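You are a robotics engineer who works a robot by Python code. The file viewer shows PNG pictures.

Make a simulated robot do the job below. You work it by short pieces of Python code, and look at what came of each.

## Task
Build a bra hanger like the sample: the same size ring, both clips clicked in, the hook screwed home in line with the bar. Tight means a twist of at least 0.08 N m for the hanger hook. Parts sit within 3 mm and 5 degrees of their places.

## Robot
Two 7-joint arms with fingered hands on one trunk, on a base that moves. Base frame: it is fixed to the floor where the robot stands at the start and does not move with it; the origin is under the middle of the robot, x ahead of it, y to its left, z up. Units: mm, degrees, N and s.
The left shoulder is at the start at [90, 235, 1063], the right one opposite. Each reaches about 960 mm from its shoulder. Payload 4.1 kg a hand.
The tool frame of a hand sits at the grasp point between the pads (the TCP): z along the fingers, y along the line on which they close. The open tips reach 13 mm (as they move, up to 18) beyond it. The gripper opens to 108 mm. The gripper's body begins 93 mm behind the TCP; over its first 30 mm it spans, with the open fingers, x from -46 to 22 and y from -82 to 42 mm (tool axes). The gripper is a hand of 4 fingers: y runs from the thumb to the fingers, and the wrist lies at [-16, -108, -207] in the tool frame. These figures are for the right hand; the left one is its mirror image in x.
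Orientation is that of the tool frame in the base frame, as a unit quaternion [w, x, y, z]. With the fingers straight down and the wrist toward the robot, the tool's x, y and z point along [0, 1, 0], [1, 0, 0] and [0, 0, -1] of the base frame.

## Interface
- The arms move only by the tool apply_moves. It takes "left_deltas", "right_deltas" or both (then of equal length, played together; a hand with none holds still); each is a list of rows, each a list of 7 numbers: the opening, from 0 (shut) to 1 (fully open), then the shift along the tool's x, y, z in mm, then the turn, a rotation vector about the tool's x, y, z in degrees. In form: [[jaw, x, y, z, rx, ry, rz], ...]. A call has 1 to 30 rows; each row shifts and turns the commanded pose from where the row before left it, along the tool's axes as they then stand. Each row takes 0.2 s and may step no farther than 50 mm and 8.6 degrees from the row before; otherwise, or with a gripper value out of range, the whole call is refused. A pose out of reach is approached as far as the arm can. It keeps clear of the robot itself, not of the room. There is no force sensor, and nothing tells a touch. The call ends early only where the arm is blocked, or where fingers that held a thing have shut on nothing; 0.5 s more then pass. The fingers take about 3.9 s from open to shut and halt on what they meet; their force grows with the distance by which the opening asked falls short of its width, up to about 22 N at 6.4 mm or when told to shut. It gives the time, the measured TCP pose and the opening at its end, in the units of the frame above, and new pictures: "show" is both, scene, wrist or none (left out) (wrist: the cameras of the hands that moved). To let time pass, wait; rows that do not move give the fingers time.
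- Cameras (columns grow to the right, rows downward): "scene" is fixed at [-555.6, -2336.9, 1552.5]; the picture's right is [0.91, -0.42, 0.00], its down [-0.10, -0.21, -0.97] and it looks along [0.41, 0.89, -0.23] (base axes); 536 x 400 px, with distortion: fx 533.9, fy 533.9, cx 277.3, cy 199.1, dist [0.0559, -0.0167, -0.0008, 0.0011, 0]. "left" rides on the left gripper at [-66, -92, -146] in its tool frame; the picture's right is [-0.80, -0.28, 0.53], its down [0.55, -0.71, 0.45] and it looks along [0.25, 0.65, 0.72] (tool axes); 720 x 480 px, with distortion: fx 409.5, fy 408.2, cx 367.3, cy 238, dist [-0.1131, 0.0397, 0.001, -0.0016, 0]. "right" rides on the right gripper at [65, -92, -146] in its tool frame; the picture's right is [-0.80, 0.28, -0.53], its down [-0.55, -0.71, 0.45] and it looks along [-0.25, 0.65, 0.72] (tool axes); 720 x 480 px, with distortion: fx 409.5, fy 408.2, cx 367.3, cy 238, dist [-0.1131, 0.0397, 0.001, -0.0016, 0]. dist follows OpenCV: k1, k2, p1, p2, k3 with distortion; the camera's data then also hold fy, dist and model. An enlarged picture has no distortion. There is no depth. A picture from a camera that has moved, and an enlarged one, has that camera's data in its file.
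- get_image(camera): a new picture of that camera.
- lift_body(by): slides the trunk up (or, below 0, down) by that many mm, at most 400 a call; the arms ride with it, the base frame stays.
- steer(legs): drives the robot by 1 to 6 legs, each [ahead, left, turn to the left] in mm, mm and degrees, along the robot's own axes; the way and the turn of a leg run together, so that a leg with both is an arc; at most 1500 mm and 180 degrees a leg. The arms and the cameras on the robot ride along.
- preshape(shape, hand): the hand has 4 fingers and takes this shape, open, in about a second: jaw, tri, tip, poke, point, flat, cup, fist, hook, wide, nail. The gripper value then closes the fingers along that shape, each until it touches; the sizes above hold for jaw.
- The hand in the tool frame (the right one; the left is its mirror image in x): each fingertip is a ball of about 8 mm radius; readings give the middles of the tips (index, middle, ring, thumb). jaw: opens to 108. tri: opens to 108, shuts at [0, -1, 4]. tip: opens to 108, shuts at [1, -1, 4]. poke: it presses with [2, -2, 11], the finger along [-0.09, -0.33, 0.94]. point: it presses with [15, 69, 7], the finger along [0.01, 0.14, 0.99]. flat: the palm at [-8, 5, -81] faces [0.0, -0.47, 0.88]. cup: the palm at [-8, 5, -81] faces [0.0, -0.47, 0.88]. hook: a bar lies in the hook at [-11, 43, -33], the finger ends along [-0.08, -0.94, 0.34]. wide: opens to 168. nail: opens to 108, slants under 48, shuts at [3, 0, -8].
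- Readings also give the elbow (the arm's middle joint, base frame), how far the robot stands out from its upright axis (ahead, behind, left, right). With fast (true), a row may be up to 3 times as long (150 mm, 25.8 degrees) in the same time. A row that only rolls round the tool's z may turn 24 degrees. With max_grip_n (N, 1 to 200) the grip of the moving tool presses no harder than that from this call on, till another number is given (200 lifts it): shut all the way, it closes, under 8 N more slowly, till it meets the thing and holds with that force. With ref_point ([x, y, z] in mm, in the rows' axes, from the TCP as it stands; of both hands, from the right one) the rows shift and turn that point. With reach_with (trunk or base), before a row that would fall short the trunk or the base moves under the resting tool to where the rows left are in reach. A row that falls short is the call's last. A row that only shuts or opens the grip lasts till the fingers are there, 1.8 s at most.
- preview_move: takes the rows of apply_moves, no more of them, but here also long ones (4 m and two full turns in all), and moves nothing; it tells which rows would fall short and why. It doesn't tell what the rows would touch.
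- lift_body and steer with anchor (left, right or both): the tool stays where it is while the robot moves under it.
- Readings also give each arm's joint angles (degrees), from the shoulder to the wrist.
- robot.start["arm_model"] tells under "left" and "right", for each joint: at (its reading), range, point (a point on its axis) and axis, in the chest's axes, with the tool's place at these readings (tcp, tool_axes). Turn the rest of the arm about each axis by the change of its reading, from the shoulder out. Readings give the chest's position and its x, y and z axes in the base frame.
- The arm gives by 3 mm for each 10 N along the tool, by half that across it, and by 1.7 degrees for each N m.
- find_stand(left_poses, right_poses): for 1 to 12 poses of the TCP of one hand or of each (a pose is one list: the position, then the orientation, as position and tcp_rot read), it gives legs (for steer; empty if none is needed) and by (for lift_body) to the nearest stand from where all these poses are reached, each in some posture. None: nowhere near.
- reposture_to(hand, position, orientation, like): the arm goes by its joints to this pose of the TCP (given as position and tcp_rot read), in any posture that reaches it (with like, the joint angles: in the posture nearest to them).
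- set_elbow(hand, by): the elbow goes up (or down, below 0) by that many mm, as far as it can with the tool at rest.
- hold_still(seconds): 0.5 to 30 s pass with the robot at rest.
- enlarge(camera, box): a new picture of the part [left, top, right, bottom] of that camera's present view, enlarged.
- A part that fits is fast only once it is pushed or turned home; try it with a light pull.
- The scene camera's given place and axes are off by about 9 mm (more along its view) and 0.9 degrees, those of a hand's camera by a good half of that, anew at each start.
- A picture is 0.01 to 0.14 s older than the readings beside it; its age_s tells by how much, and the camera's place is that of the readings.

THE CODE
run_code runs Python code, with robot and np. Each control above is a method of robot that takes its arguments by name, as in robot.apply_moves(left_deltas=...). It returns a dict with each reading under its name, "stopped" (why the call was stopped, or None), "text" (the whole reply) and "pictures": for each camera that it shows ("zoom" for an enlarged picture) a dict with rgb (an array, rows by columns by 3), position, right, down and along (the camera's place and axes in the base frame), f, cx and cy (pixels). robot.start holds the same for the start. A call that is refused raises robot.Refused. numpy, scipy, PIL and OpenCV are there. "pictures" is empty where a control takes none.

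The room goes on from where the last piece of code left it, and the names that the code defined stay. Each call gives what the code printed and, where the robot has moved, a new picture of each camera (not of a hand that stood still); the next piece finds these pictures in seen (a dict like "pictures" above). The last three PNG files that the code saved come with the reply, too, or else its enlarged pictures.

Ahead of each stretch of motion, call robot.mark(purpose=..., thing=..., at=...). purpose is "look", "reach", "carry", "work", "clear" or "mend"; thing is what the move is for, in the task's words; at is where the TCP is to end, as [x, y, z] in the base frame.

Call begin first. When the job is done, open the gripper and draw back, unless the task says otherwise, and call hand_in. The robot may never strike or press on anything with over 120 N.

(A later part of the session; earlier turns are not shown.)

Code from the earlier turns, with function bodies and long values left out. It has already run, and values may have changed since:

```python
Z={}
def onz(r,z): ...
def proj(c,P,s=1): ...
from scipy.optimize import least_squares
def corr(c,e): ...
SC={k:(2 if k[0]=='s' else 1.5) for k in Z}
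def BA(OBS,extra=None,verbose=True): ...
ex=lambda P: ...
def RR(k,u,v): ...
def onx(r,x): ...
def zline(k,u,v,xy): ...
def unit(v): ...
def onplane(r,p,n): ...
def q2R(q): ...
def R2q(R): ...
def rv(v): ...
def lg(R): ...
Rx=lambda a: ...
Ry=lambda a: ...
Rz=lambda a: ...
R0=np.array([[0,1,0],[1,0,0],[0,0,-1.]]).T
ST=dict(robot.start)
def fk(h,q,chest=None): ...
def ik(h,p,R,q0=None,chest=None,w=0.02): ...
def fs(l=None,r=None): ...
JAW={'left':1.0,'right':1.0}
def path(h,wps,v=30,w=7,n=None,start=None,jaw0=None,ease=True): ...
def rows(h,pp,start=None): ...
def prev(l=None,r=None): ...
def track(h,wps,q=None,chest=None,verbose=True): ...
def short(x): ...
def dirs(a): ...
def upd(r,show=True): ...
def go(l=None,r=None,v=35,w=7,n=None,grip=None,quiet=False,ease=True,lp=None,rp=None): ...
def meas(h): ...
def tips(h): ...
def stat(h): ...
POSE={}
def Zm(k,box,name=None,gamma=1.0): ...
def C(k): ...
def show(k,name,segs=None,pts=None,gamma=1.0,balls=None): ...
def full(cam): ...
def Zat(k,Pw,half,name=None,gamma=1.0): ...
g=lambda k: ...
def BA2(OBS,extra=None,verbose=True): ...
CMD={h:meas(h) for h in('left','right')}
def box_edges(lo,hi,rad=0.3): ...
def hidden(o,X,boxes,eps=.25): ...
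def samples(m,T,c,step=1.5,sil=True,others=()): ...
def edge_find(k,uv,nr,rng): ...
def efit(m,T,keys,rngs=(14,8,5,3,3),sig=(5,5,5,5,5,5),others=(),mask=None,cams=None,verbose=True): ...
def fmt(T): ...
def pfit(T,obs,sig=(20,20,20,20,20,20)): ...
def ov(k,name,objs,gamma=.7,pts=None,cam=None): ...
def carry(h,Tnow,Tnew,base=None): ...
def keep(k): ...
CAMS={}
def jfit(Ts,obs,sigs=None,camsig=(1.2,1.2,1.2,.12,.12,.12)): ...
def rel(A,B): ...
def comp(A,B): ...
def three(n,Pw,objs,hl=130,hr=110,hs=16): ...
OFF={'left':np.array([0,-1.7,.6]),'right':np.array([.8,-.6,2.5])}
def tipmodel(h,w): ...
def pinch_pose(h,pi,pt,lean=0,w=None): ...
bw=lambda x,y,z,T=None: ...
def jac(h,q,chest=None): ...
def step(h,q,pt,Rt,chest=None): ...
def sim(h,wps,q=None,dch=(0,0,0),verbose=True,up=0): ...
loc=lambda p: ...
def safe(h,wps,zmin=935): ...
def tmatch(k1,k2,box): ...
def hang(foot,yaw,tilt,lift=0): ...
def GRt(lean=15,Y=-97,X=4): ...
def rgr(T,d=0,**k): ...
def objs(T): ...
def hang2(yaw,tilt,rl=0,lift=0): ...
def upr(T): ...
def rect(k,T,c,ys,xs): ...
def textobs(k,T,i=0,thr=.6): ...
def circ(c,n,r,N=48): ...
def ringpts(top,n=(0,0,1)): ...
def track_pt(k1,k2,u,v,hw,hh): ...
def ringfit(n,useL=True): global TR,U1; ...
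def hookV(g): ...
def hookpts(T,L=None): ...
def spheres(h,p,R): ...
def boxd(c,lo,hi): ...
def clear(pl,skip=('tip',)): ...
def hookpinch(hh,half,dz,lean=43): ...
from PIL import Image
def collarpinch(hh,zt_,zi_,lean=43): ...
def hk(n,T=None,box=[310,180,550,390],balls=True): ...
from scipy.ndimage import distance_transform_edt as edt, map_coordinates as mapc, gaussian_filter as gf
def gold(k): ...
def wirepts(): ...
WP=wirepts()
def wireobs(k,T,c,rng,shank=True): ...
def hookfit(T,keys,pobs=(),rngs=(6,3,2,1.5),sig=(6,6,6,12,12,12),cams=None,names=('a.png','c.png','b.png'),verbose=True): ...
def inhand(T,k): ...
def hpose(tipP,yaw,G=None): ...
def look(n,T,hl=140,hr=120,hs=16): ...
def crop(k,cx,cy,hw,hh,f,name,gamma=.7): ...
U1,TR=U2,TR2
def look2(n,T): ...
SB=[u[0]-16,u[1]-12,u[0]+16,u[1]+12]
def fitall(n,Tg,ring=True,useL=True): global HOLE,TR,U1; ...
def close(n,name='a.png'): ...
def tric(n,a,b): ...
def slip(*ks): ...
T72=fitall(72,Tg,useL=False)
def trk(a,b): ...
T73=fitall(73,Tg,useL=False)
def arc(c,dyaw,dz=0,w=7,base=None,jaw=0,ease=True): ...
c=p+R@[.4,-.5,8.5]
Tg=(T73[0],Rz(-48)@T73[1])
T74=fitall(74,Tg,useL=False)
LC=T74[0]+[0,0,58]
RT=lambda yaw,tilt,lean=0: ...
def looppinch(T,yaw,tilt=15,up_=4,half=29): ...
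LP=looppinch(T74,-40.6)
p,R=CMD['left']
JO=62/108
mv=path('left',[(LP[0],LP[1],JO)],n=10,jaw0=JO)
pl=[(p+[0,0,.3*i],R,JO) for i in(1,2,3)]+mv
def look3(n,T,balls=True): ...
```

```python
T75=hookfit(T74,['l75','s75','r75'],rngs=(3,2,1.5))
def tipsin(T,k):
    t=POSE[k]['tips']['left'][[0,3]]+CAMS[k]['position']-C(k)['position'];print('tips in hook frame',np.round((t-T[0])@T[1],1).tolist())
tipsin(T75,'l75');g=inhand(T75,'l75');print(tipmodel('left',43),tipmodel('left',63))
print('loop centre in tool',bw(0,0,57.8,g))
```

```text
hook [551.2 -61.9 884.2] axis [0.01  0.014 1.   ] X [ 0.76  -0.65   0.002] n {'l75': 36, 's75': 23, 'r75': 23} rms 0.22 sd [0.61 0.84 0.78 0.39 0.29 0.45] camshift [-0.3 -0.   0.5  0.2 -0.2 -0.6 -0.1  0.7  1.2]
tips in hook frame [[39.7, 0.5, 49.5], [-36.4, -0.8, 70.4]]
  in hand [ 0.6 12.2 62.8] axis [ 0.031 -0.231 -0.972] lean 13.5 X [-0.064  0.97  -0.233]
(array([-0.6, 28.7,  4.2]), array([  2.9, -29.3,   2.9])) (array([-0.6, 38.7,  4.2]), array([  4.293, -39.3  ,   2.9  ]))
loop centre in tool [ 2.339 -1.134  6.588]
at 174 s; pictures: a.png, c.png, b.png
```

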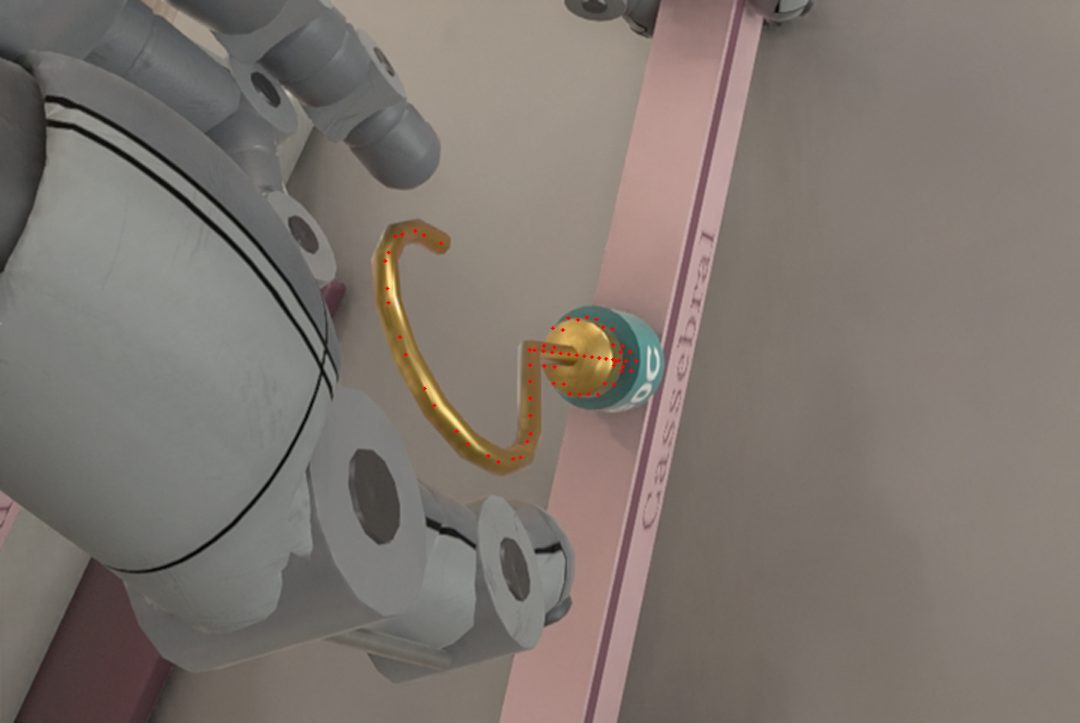

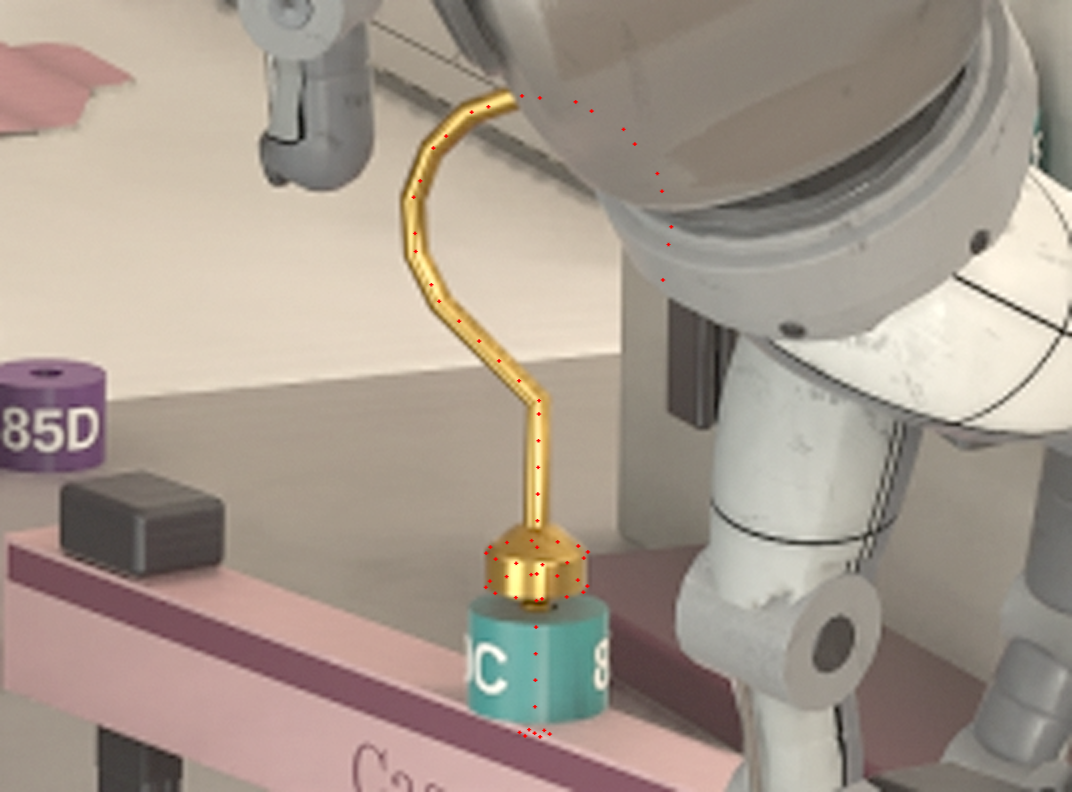

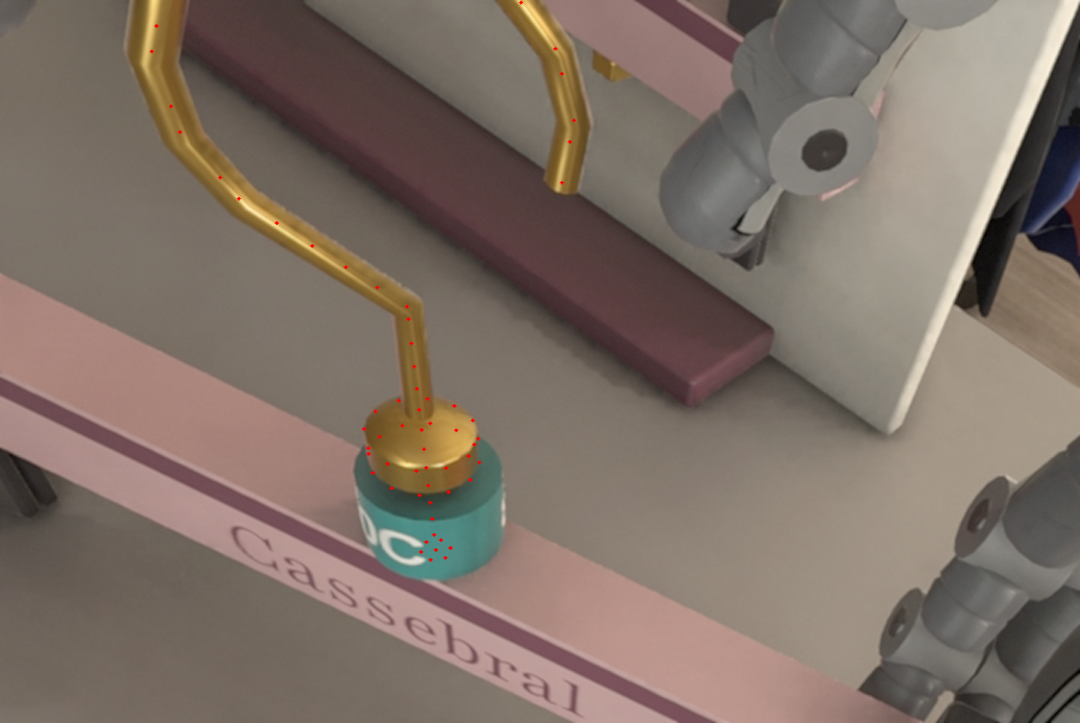

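```python
p,R=CMD['left'];p2=p+T75[1]@[-1.4,0,1.5]
go(lp=[(p2,R,55/108),(p2,R,0),(p2,R,0)],grip=6)
look3(76,T75);T76=hookfit(T75,['l76','s76','r76'],rngs=(3,2,1.5));tipsin(T76,'l76');g=inhand(T76,'l76');print('loop centre in tool',bw(0,0,57.8,g))
```

```text
t 176.4 left pos [551.2 -64.4 948.2] err [ 1.361 -0.769 -0.648] rot err [-0.24, -0.25, 0.38] w 39.2 
  q [139.9, 21.0, -146.8, 103.0, -9.0, 12.8, 172.4] elbow [352.6, 153.1, 1422.8] chest [4.9, -2.0, 1118.2] 
  tips [[0.4, 25.6, 5.0], [9.6, -4.1, -58.7], [26.8, -7.1, -67.0], [3.1, -30.8, 2.9]]
hook [550.5 -60.6 884.4] axis [-0.009  0.002  1.   ] X [ 0.767 -0.642  0.008] n {'l76': 29, 's76': 25, 'r76': 25} rms 0.40 sd [0.65 0.99 0.67 0.26 0.29 0.49] camshift [ 0.5 -0.7 -0.4  0.  -0.1 -0.2 -0.5  1.   2.2]
tips in hook frame [[28.0, -0.6, 52.5], [-26.3, -1.0, 68.0]]
  in hand [ 2.  11.  62.6] axis [ 0.009 -0.239 -0.971] lean 13.8 X [-0.054  0.969 -0.239]
loop centre in tool [ 2.548 -2.788  6.514]
at 176 s; pictures: scene, left, a.png, c.png, b.png
```

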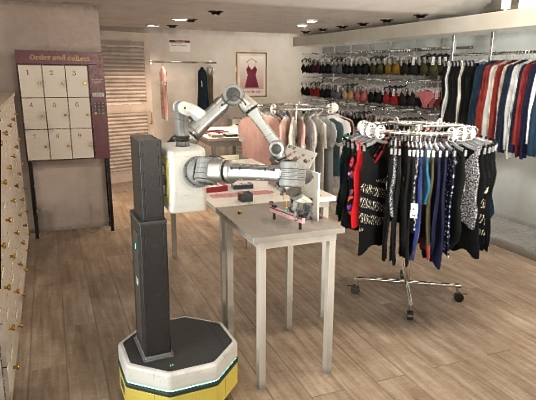

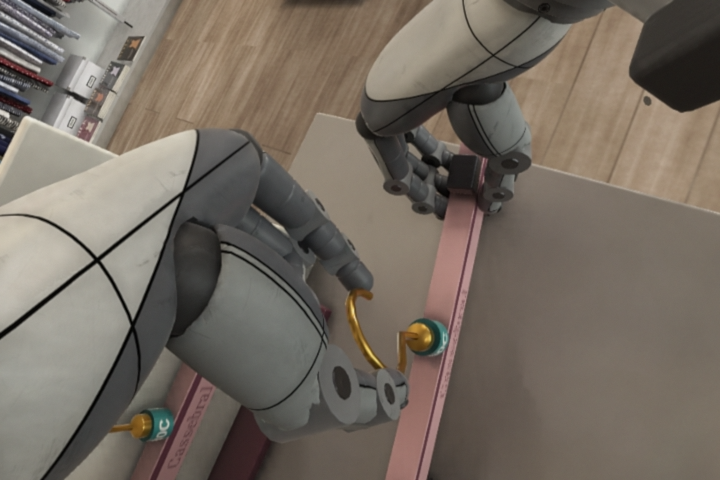

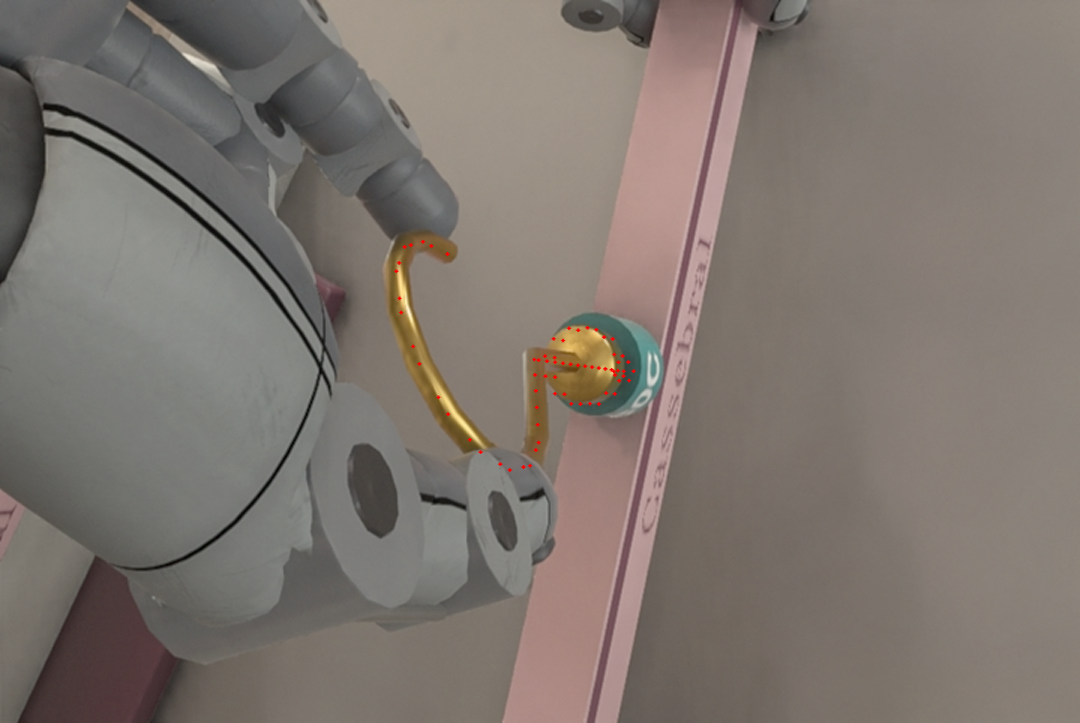

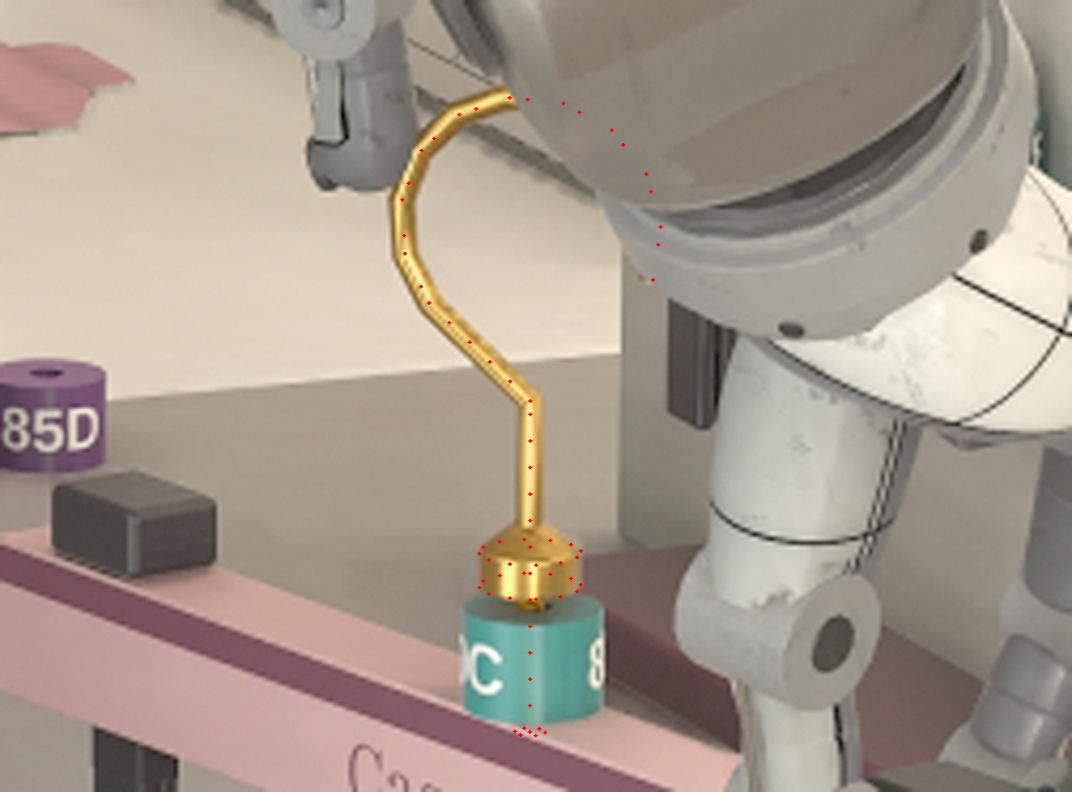

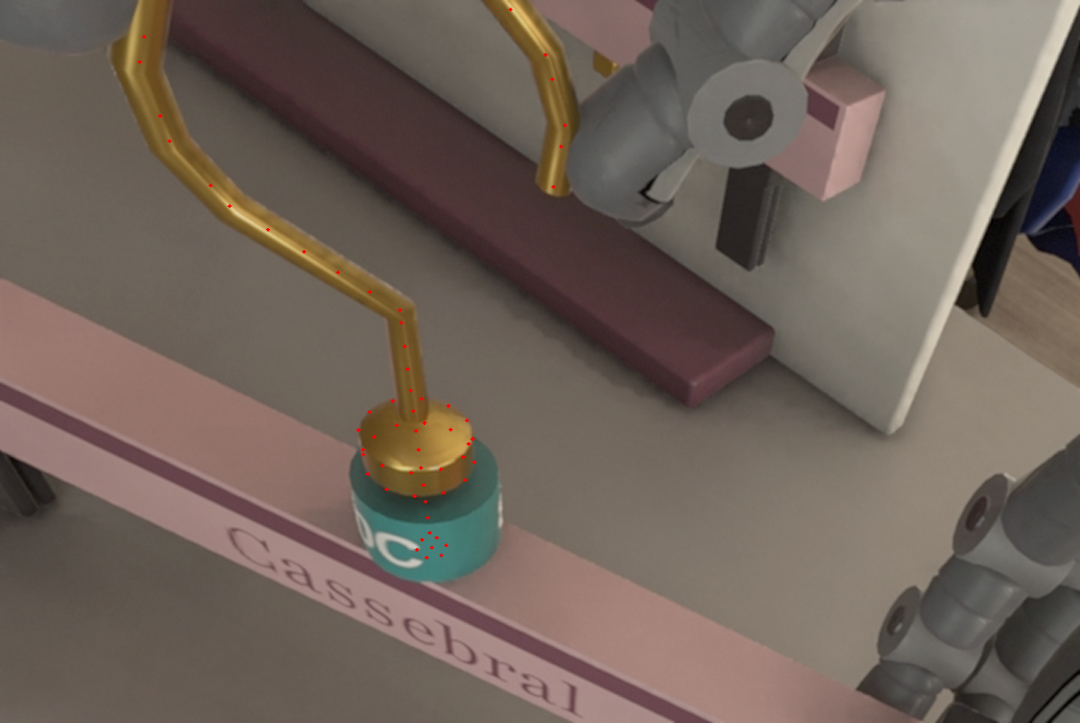

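```python
GC=np.array([2.5,-2.8,6.5])
def stroke(dyaw,dz,shift=(0,0,0),w=8.4):
    p,R=CMD['left'];c=p+R@GC;pl=arc(c,dyaw,dz,w)
    return [(a+np.array(shift)*min(1,(i+1)/3),b,j) for i,(a,b,j) in enumerate(pl)]
pl=stroke(-219,-1.1,T76[1]@[1.5,0,0]);print(len(pl),clear(pl),short(prev(l=pl)))
robot.mark(purpose='work',thing='hanger hook',at=[float(x) for x in pl[-1][0]])
go(lp=pl)
Tg=(T76[0]+[0,0,-1],Rz(-218)@T76[1]);look3(77,Tg);T77=hookfit(Tg,['l77','s77','r77']);tipsin(T77,'l77');g=inhand(T77,'l77');print('loop centre in tool',bw(0,0,57.8,g))
```

```text
28 {'sample': (67, 'knuck', 0), 'right': (15, 'knuck', 12), 'hanger': (75, 'pip', 27), 'table': (151, 'pip', 27)} every row is in reach
STOPPED stopped in row 16 (left hand): the held thing left the tool; the commanded pose is now the measured one
time_s: 179.8
left_position: [545.9, -58.9, 949.0]
left_tcp_rot: [-0.096, 0.842, -0.526, 0.072]
left_width: 25.3
left_shape: tip
left_fingertips: [[-0.8, 10.9, 2.5], [8.5, -2.4, -64.3], [28.1, -3.7, -71.4], [0.1, -16.7, 0.7]]
left_joint angles: [111.0, 28.8, -111.4, 77.8, -31.6, 68.0, 72.0]
left_elbow: [450.9, 240.5, 1282.5]
right_position: [569.3, -156.3, 853.7]
right_tcp_rot: [-0.098, 0.624, 0.771, 0.084]
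right_width: 14.9
right_shape: jaw
right_fingertips: [[8.9, 12.9, 2.8], [-8.5, 12.7, 4.7], [-27.3, 12.1, 0.5], [-0.1, -15.4, 3.3]]
right_joint angles: [73.4, 70.5, -78.9, 115.1, -118.4, 44.2, -113.3]
right_elbow: [336.5, -532.2, 1155.3]
left joints allow a turn about the tool's z of: [290.0, -130.0]
trunk travel left (down, up): [-626.0, 314.0]
robot x, y, heading: [1.8, 0.3, 0.1]
stands out: [704.0, 289.0, 317.0, 608.0]
chest position: [5.2, -2.1, 1119.2]
chest axes: [[1.0, 0.0, -0.0046], [0.0, 1.0, 0.0015], [0.0046, -0.0015, 1.0]]
stopped in row 16 (left hand): the held thing left the tool; the commanded pose is now the measured one
t 179.8 left pos [545.9 -58.9 949. ] err [-4.754 -3.688  1.24 ] rot err [-0.37, 0.12, 102.12] w 25.3 
  q [111.0, 28.8, -111.4, 77.8, -31.6, 68.0, 72.0] elbow [450.9, 240.5, 1282.5] chest [5.2, -2.1, 1119.2] 
  tips [[-0.8, 10.9, 2.5], [8.5, -2.4, -64.3], [28.1, -3.7, -71.4], [0.1, -16.7, 0.7]]
hook [546.5 -63.3 881.4] axis [-0.022  0.024  0.999] X [ 0.432  0.902 -0.012] n {'l77': 10, 's77': 33, 'r77': 15} rms 0.20 sd [1.39 2.08 1.78 1.63 0.31 0.25] camshift [-2.1  0.1 -0.1  0.6 -0.2  0.  -0.2  0.6  0.1]
tips in hook frame [[-5.3, 9.3, 62.7], [14.8, -7.9, 70.8]]
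  in hand [ 3.9 15.6 65.8] axis [-0.011 -0.229 -0.973] lean 13.2 X [-0.623 -0.76   0.186]
loop centre in tool [3.275 2.347 9.522]
at 181 s; pictures: scene, left, a.png, c.png, b.png
```

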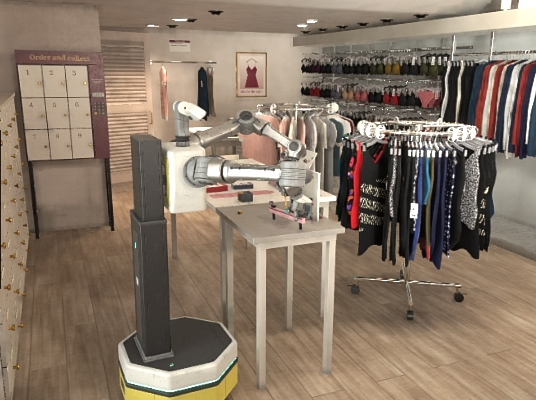

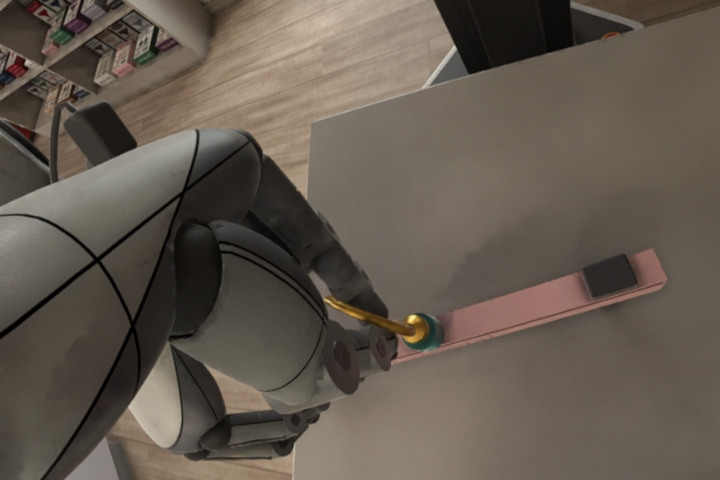

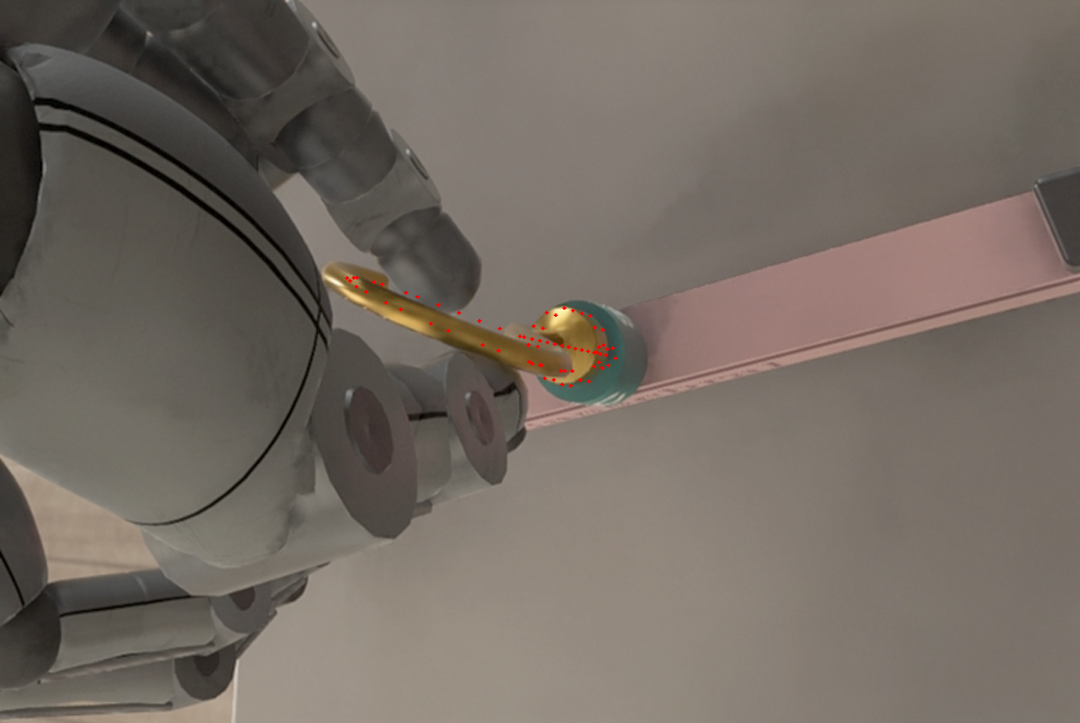

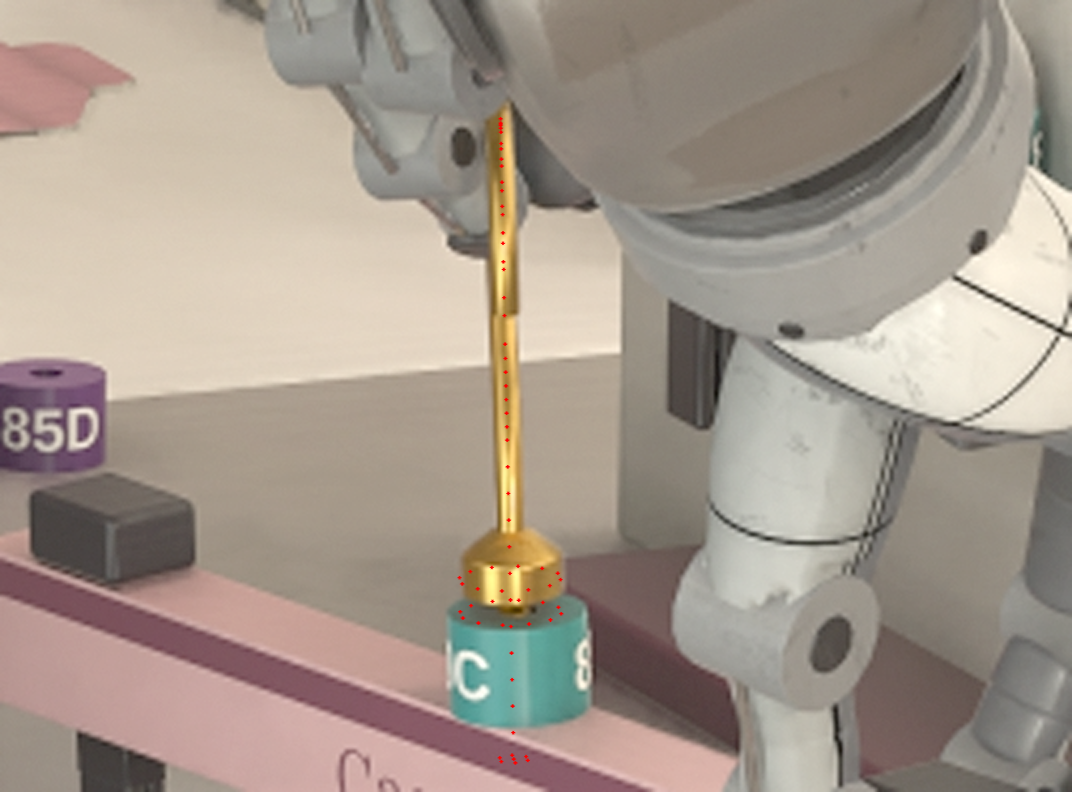

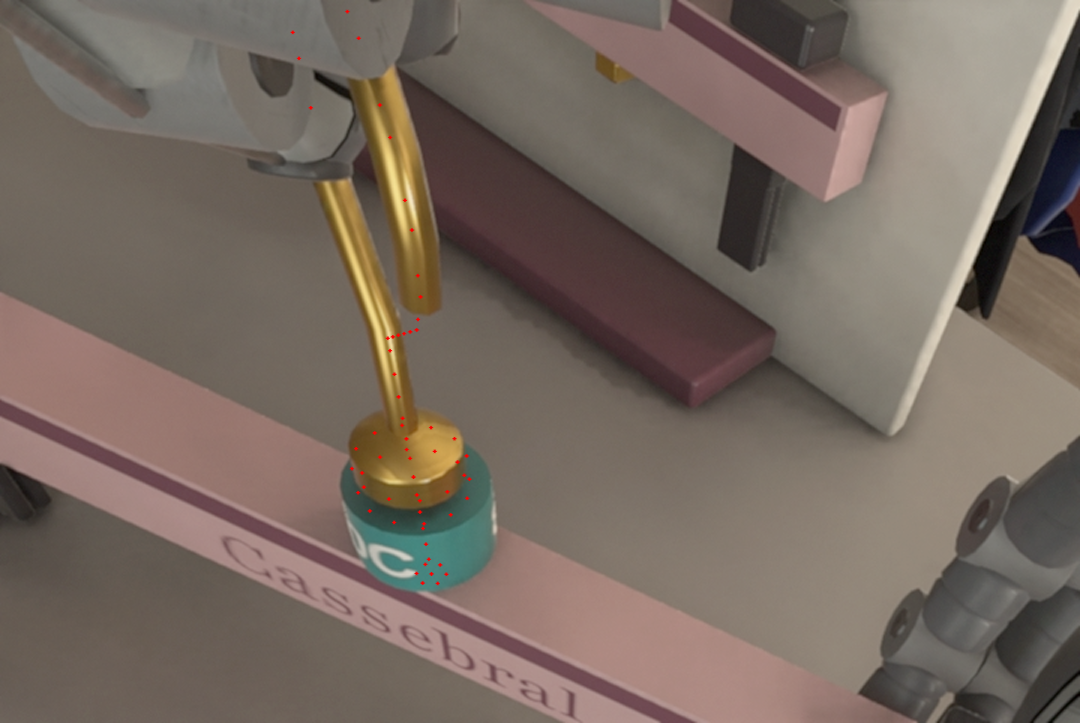

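```python
CMD['left']=meas('left');JAW['left']=0
Tg=(np.array([547,-62,884.]),rv([-1,-1.2,0])@Rz(-116));T77=hookfit(Tg,['l77','s77','r77']);tipsin(T77,'l77');g=inhand(T77,'l77');print('loop centre in tool',bw(0,0,57.8,g),'world',bw(0,0,57.8,T77))
hy=lambda R:np.degrees(np.arctan2(R[1,1],R[0,1]))
print('hand yaw',hy(CMD['left'][1]));print(pl[13][0],pl[14][0],hy(pl[13][1]),hy(pl[14][1]))
```

```text
hook [546.3 -63.5 882.2] axis [-0.022  0.026  0.999] X [-0.428 -0.904  0.014] n {'l77': 10, 's77': 36, 'r77': 17} rms 0.20 sd [1.19 1.82 2.1  1.29 0.67 0.24] camshift [-2.3  0.1 -0.1  0.5 -0.2  0.  -0.2  0.5  0. ]
tips in hook frame [[5.1, -9.3, 62.0], [-14.9, 8.0, 70.1]]
  in hand [ 4.1 15.6 65. ] axis [-0.012 -0.23  -0.973] lean 13.3 X [ 0.626  0.757 -0.186]
loop centre in tool [3.368 2.32  8.797] world [545.043 -62.054 939.921]
hand yaw -153.84241593439597
[544.184 -60.14  948.31 ] [544.209 -59.436 948.269] -146.54553558744976 -154.6566466985609
at 181 s; pictures: a.png, c.png, b.png
```

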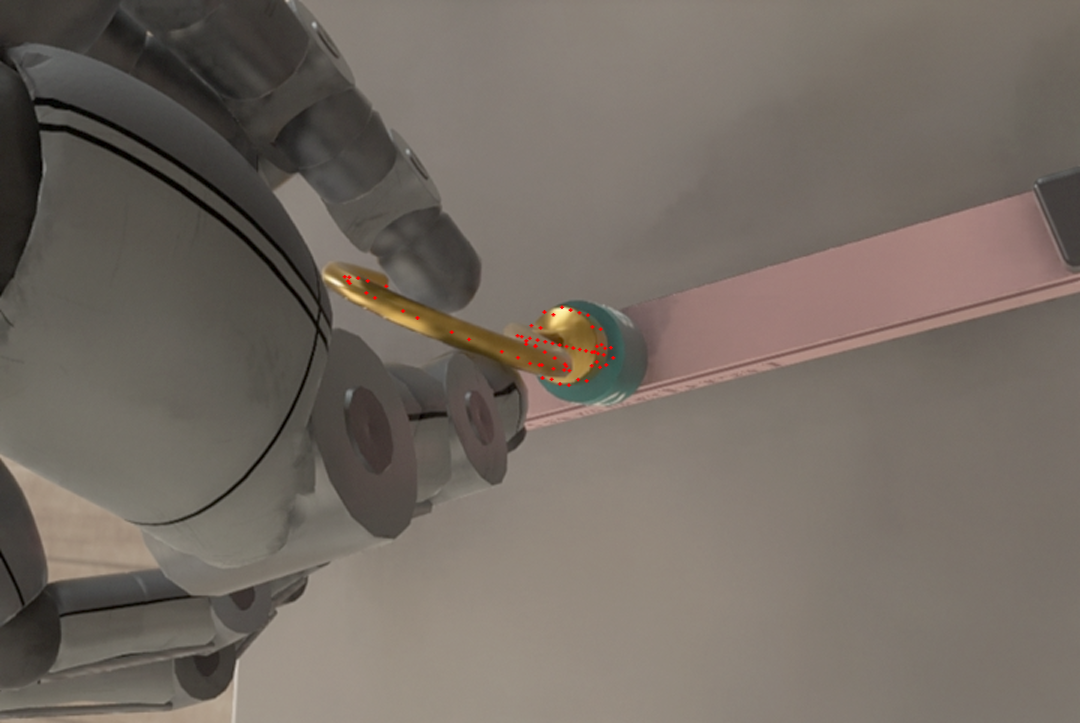

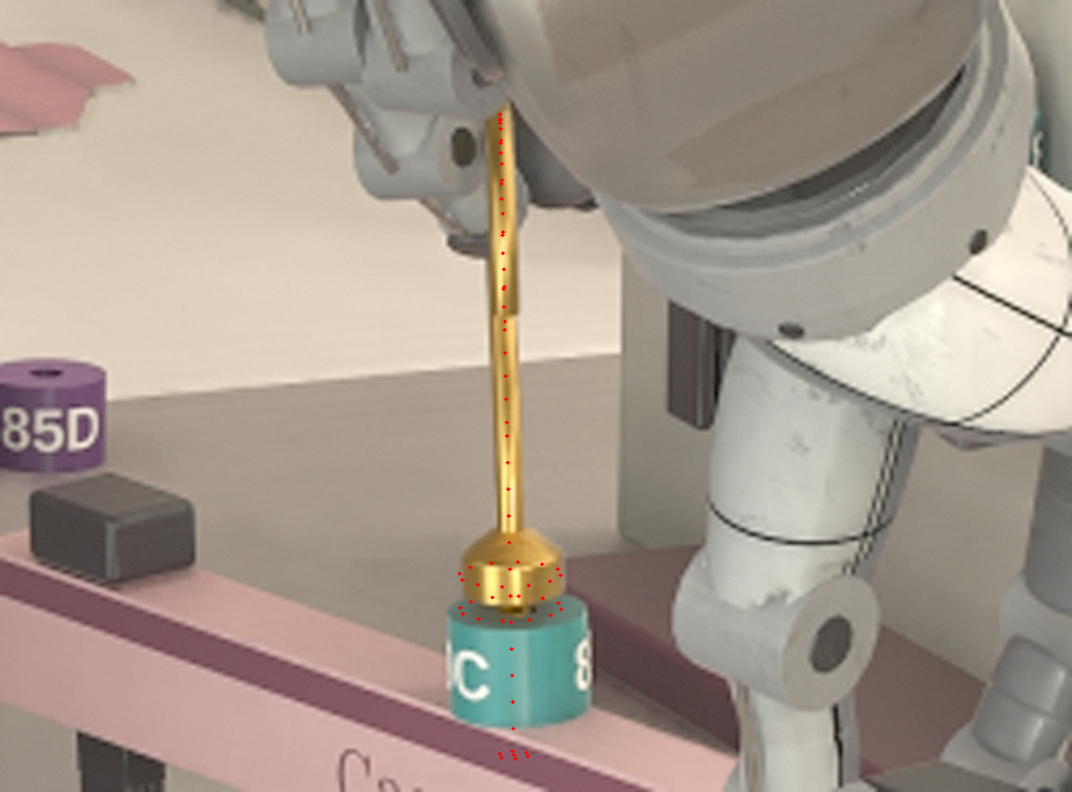

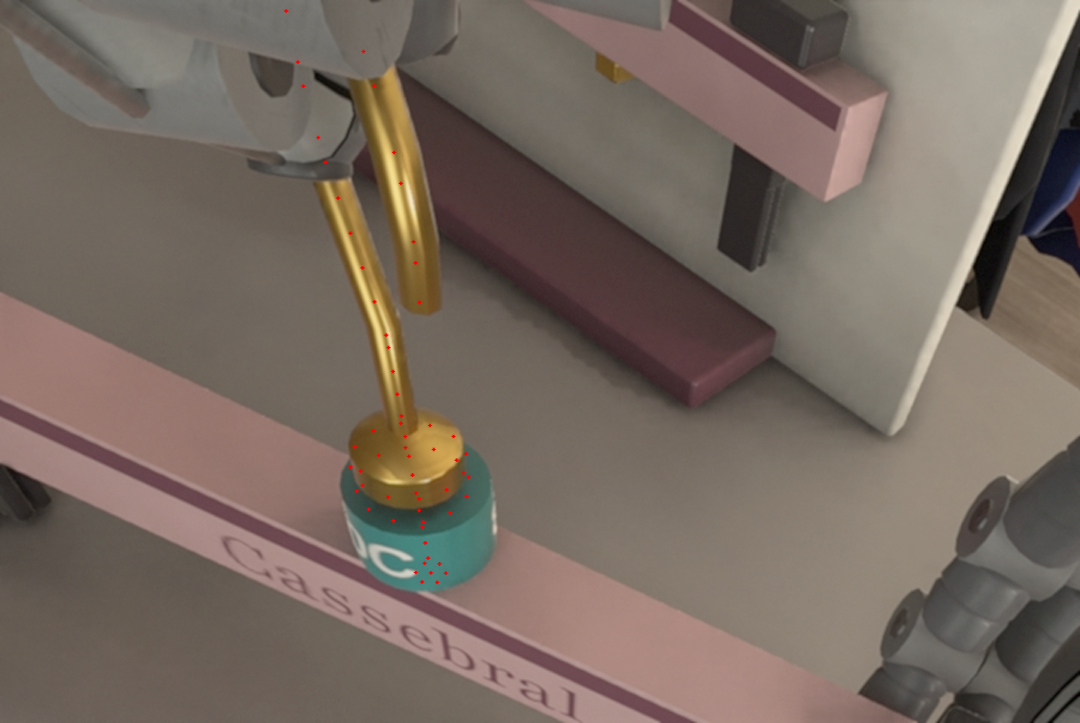

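```python
from scipy.spatial import ConvexHull
COL=np.array([7.8,.3,5.6])
def colpts(cp):
    t=np.linspace(0,2*np.pi,36,endpoint=False);e=np.stack([np.cos(t),np.sin(t),0*t],1)
    return np.concatenate([cp[0]*e+[0,0,cp[1]],cp[0]*e+[0,0,cp[2]],2.3*e+[0,0,cp[2]+4.5]])
def colobs(k,T,c,rng,cp):
    M=gold(k).astype(float);X=colpts(cp);U=proj(c,X@T[1].T+T[0],SC[k]);hv=ConvexHull(U).vertices;out=[]
    ppm=c['f']*SC[k]/((T[0]-c['position'])@c['along']);st=proj(c,np.array([bw(0,0,z,T) for z in np.arange(-4,20,1.)]),SC[k])
    for a,i,b in zip(np.roll(hv,1),hv,np.roll(hv,-1)):
        if i>=72 or a//36!=i//36 or b//36!=i//36 or np.linalg.norm(st-U[i],axis=1).min()<3.2*ppm: continue
        t=unit(U[b]-U[a]);n=np.array([t[1],-t[0]]);n*=np.sign(n@(U[i]-U.mean(0)));s=np.arange(-(rng+1)*ppm,rng*ppm,.25);q=U[i]+s[:,None]*n
        m=mapc(M,[q[:,1],q[:,0]],order=1)>.5
        if m[-1] or m.sum()<2*ppm: continue
        out.append((k,i,n,U[i]+n*s[np.flatnonzero(m)[-1]],ppm))
    return out
def asmfit(n,U,yaw,gap,rngs=(4,2.5,1.5,1.2),cams='lsr',free=False,verbose=True):
    """bar pose + hook (yaw in world sense, height of model origin over the bar's top)"""
    global COL
    n=str(n);keys=[c+n for c in cams];U0=U;Cs={k:C(k) for k in keys}
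    by=np.degrees(np.arctan2(U[1][1,1],U[1][0,1]))
    A0=np.array([[0,0,1],[1,0,0],[0,1,0.]])  # hook axes in bar frame when its opening points along bar +Y
    def mk(x):
        Ub=(U0[0]+x[:3],rv(x[3:6])@U0[1]);return Ub,comp(Ub,([12.8+gap+x[7],0,0],A0@Rz(yaw-by+x[6])))
    def mc(x,k):
        c=dict(Cs[k]);c['position']=c['position']+x[11+3*keys.index(k):][:3];return c
    sg=np.r_[4,4,.7,1,3,3,20,2,[.5 if free else .01]*3,np.ravel([[.4 if k[0]=='s' else 1.2]*3 for k in keys])];x=np.zeros(len(sg))
    import io,contextlib
    for rng in rngs:
        Ub,T=mk(x)
        O=sum([wireobs(k,T,mc(x,k),rng,False) for k in keys],[]);O2=sum([colobs(k,T,mc(x,k),rng,COL+x[8:11]) for k in keys],[])
        with contextlib.redirect_stdout(io.StringIO()): O3=sum([textobs(k,Ub) for k in keys if (Cs[k]['position']-Ub[0])@Ub[1][:,2]>45],[])
        def f(x):
            Ub,(p,R)=mk(x);cc={k:mc(x,k) for k in keys};X=colpts(COL+x[8:11])
            return np.concatenate([[(proj(cc[k],p+R@a,SC[k])[0]-u)@n/ppm/.4 for k,a,n,u,ppm in O],[(proj(cc[k],p+R@X[i],SC[k])[0]-u)@n/ppm/.3 for k,i,n,u,ppm in O2]]+[(proj(cc[k],bw(*X_,Ub),SC[k])[0]-[u,v])/1.5 for _,k,X_,u,v in O3]+[x/sg])
        s=least_squares(f,x,loss='soft_l1');x=s.x
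    Ub,T=mk(x);sd=np.sqrt(np.diag(np.linalg.inv(s.jac.T@s.jac)))
    if free: COL=COL+x[8:11];print('COL',COL)
    for k,nm in zip(keys,('a.png','c.png','b.png')):
        CAMS[k]=mc(x,k);ov(k,nm,[('bar',Ub)] if verbose>1 else [],pts=np.concatenate([WP[::2],colpts(COL)[:72:4]])@T[1].T+T[0],cam=CAMS[k])
    az=lambda v:np.degrees(np.arctan2(v[1],v[0]))
    print(n,'bar',np.round(Ub[0],1),'yaw %.1f'%az(Ub[1][:,1]),'up',Ub[1][:,0],'| hook yaw %.1f rel %.1f (sd %.1f) height %.2f (sd %.2f)'%(az(T[1][:,0]),(yaw-by+x[6]+180)%360-180,sd[6],gap+x[7],sd[7]),'loop c',np.round(bw(0,0,57.8,T),1),'n',len(O),len(O2),len(O3),'rms %.2f'%np.sqrt(np.mean(s.fun**2)),'cam',np.round(x[11:],1))
    return Ub,T
U75,T75=asmfit(75,U1,-40.6,18.4,free=True)
U76,T76=asmfit(76,U75,-40,18.4)
U77,T77=asmfit(77,(U76[0]+[-2.5,0,0],Ry(-1.5)@Rz(1)@U76[1]),-116,18,verbose=2);tipsin(T77,'l77');g=inhand(T77,'l77');print('loop centre in tool',bw(0,0,57.8,g))
```

```text
COL [ 7.627 -0.22   6.717]
75 bar [550.7 -61.9 853.1] yaw 100.8 up [0.009 0.007 1.   ] | hook yaw -40.3 rel -141.1 (sd 0.7) height 18.72 (sd 0.27) loop c [551.5 -61.2 942.4] n 84 69 7 rms 0.61 cam [-0.5 -0.1  0.6  0.1 -0.1 -0.1 -0.5  0.7  1.9]
76 bar [550.6 -60.9 853. ] yaw 101.0 up [-0.008  0.004  1.   ] | hook yaw -39.9 rel -140.9 (sd 0.8) height 18.73 (sd 0.22) loop c [549.9 -60.6 942.3] n 78 70 7 rms 0.63 cam [ 0.  -0.7  0.2  0.  -0.  -0.1 -0.3  1.3  2. ]
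77 bar [547.8 -62.1 853.3] yaw 101.4 up [-0.031  0.01   0.999] | hook yaw -115.4 rel 143.3 (sd 0.8) height 17.96 (sd 0.44) loop c [545.  -61.2 941.8] n 59 70 4 rms 0.79 cam [-1.9  0.7 -0.1  0.2 -0.1 -0.2 -0.6  0.8  0.8]
tips in hook frame [[5.0, -9.0, 60.2], [-15.1, 8.4, 67.9]]
  in hand [ 3.2 14.5 63.3] axis [-0.003 -0.214 -0.977] lean 12.4 X [ 0.626  0.761 -0.169]
loop centre in tool [3.044 2.081 6.885]
at 181 s; pictures: a.png, c.png, b.png
```

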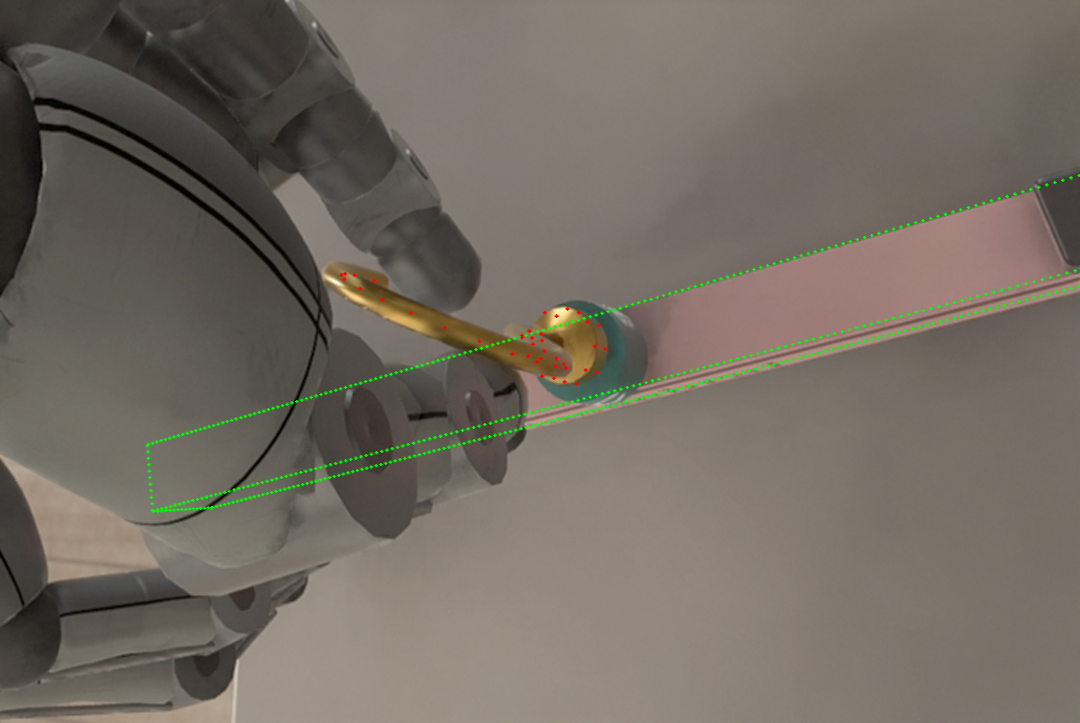

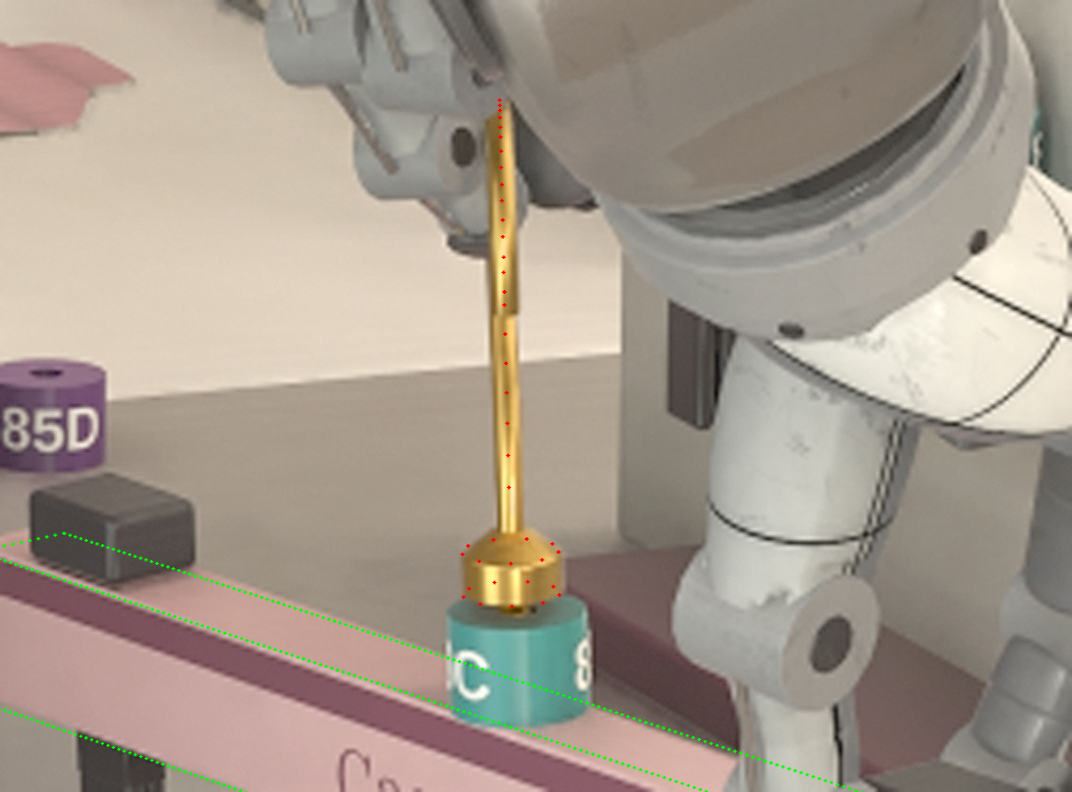

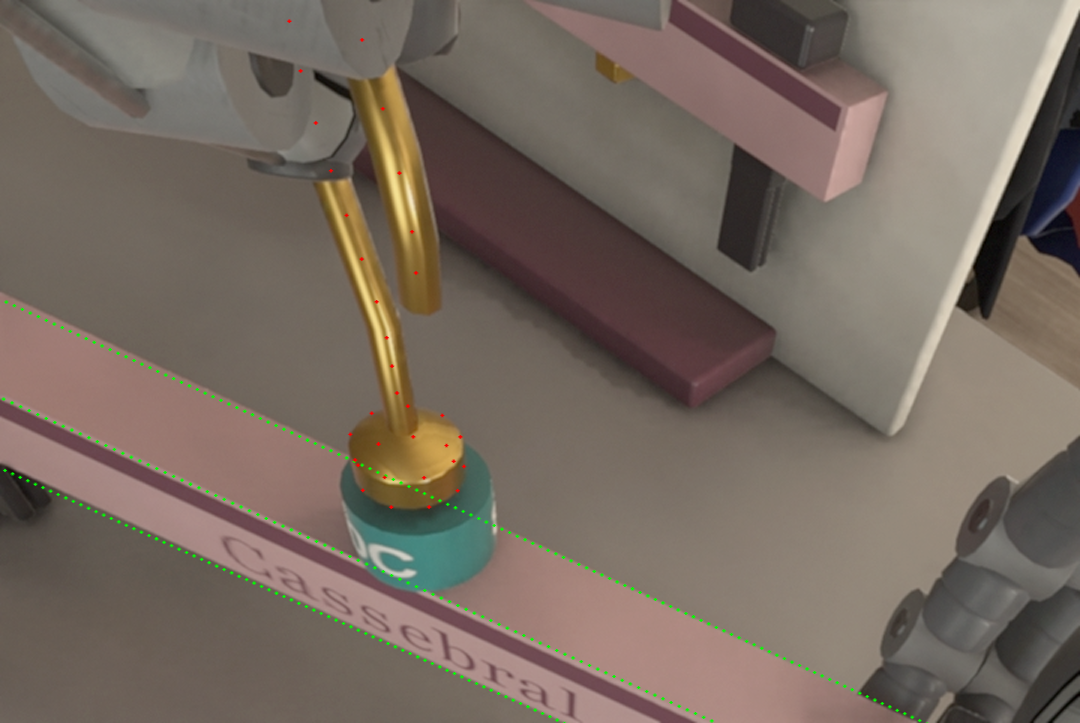

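```python
def colgap(k,T):
    """vertical profile through collar and ring in a scene enlargement"""
    c=CAMS[k];u,v=proj(c,T[0],1)[0];im=Z[k]['rgb'].astype(float);ppm=c['f']/((T[0]-c['position'])@c['along'])
    ys=np.arange(v-14*ppm,v+26*ppm,.1);out=[]
    d=proj(c,bw(0,0,-10,T),1)[0]-[u,v];sl=d[0]/d[1]
    def prof(offs): return np.mean([[mapc(im[...,ch],[ys,u+o*ppm+sl*(ys-v)],order=3) for ch in range(3)] for o in offs],0).T
    P=prof([-5,-4.5,-4,-3.5,3.5,4,4.5,5]);L=P@[.3,.59,.11];g=np.gradient(gf(L,6));gr=np.gradient(gf(P[:,0],6));mm=(ys-v)/ppm/.966
    def pk(sig,a,b):
        m=(mm>a)&(mm<b);w=np.clip(sig[m]-.5*sig[m].max(),0,None);return (mm[m]*w).sum()/w.sum()
    cb=pk(-gr,0,3.5);rb=pk(gr,17.5,24.5);return cb,rb,rb-cb
for k,T in(('s72',T72),('s73',T73),('s74',T74),('s75',T75),('s76',T76),('s77',T77)): print(k,np.round(colgap(k,T),2))
ims=[]
for k,T in(('s73',T73),('s75',T75),('s77',T77)):
    u,v=proj(CAMS[k],T[0]-[0,0,5],2)[0].astype(int);ims.append(crop(k,u,v,85,120,2,None))
Image.fromarray(np.hstack(ims)).save('a.png')
```

```text
s72 [ 1.67 21.29 19.61]
s73 [ 1.53 21.84 20.31]
s74 [ 1.52 21.72 20.2 ]
s75 [ 1.68 21.97 20.29]
s76 [ 1.75 22.05 20.3 ]
s77 [ 1.89 21.76 19.87]
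at 181 s; pictures: a.png
```

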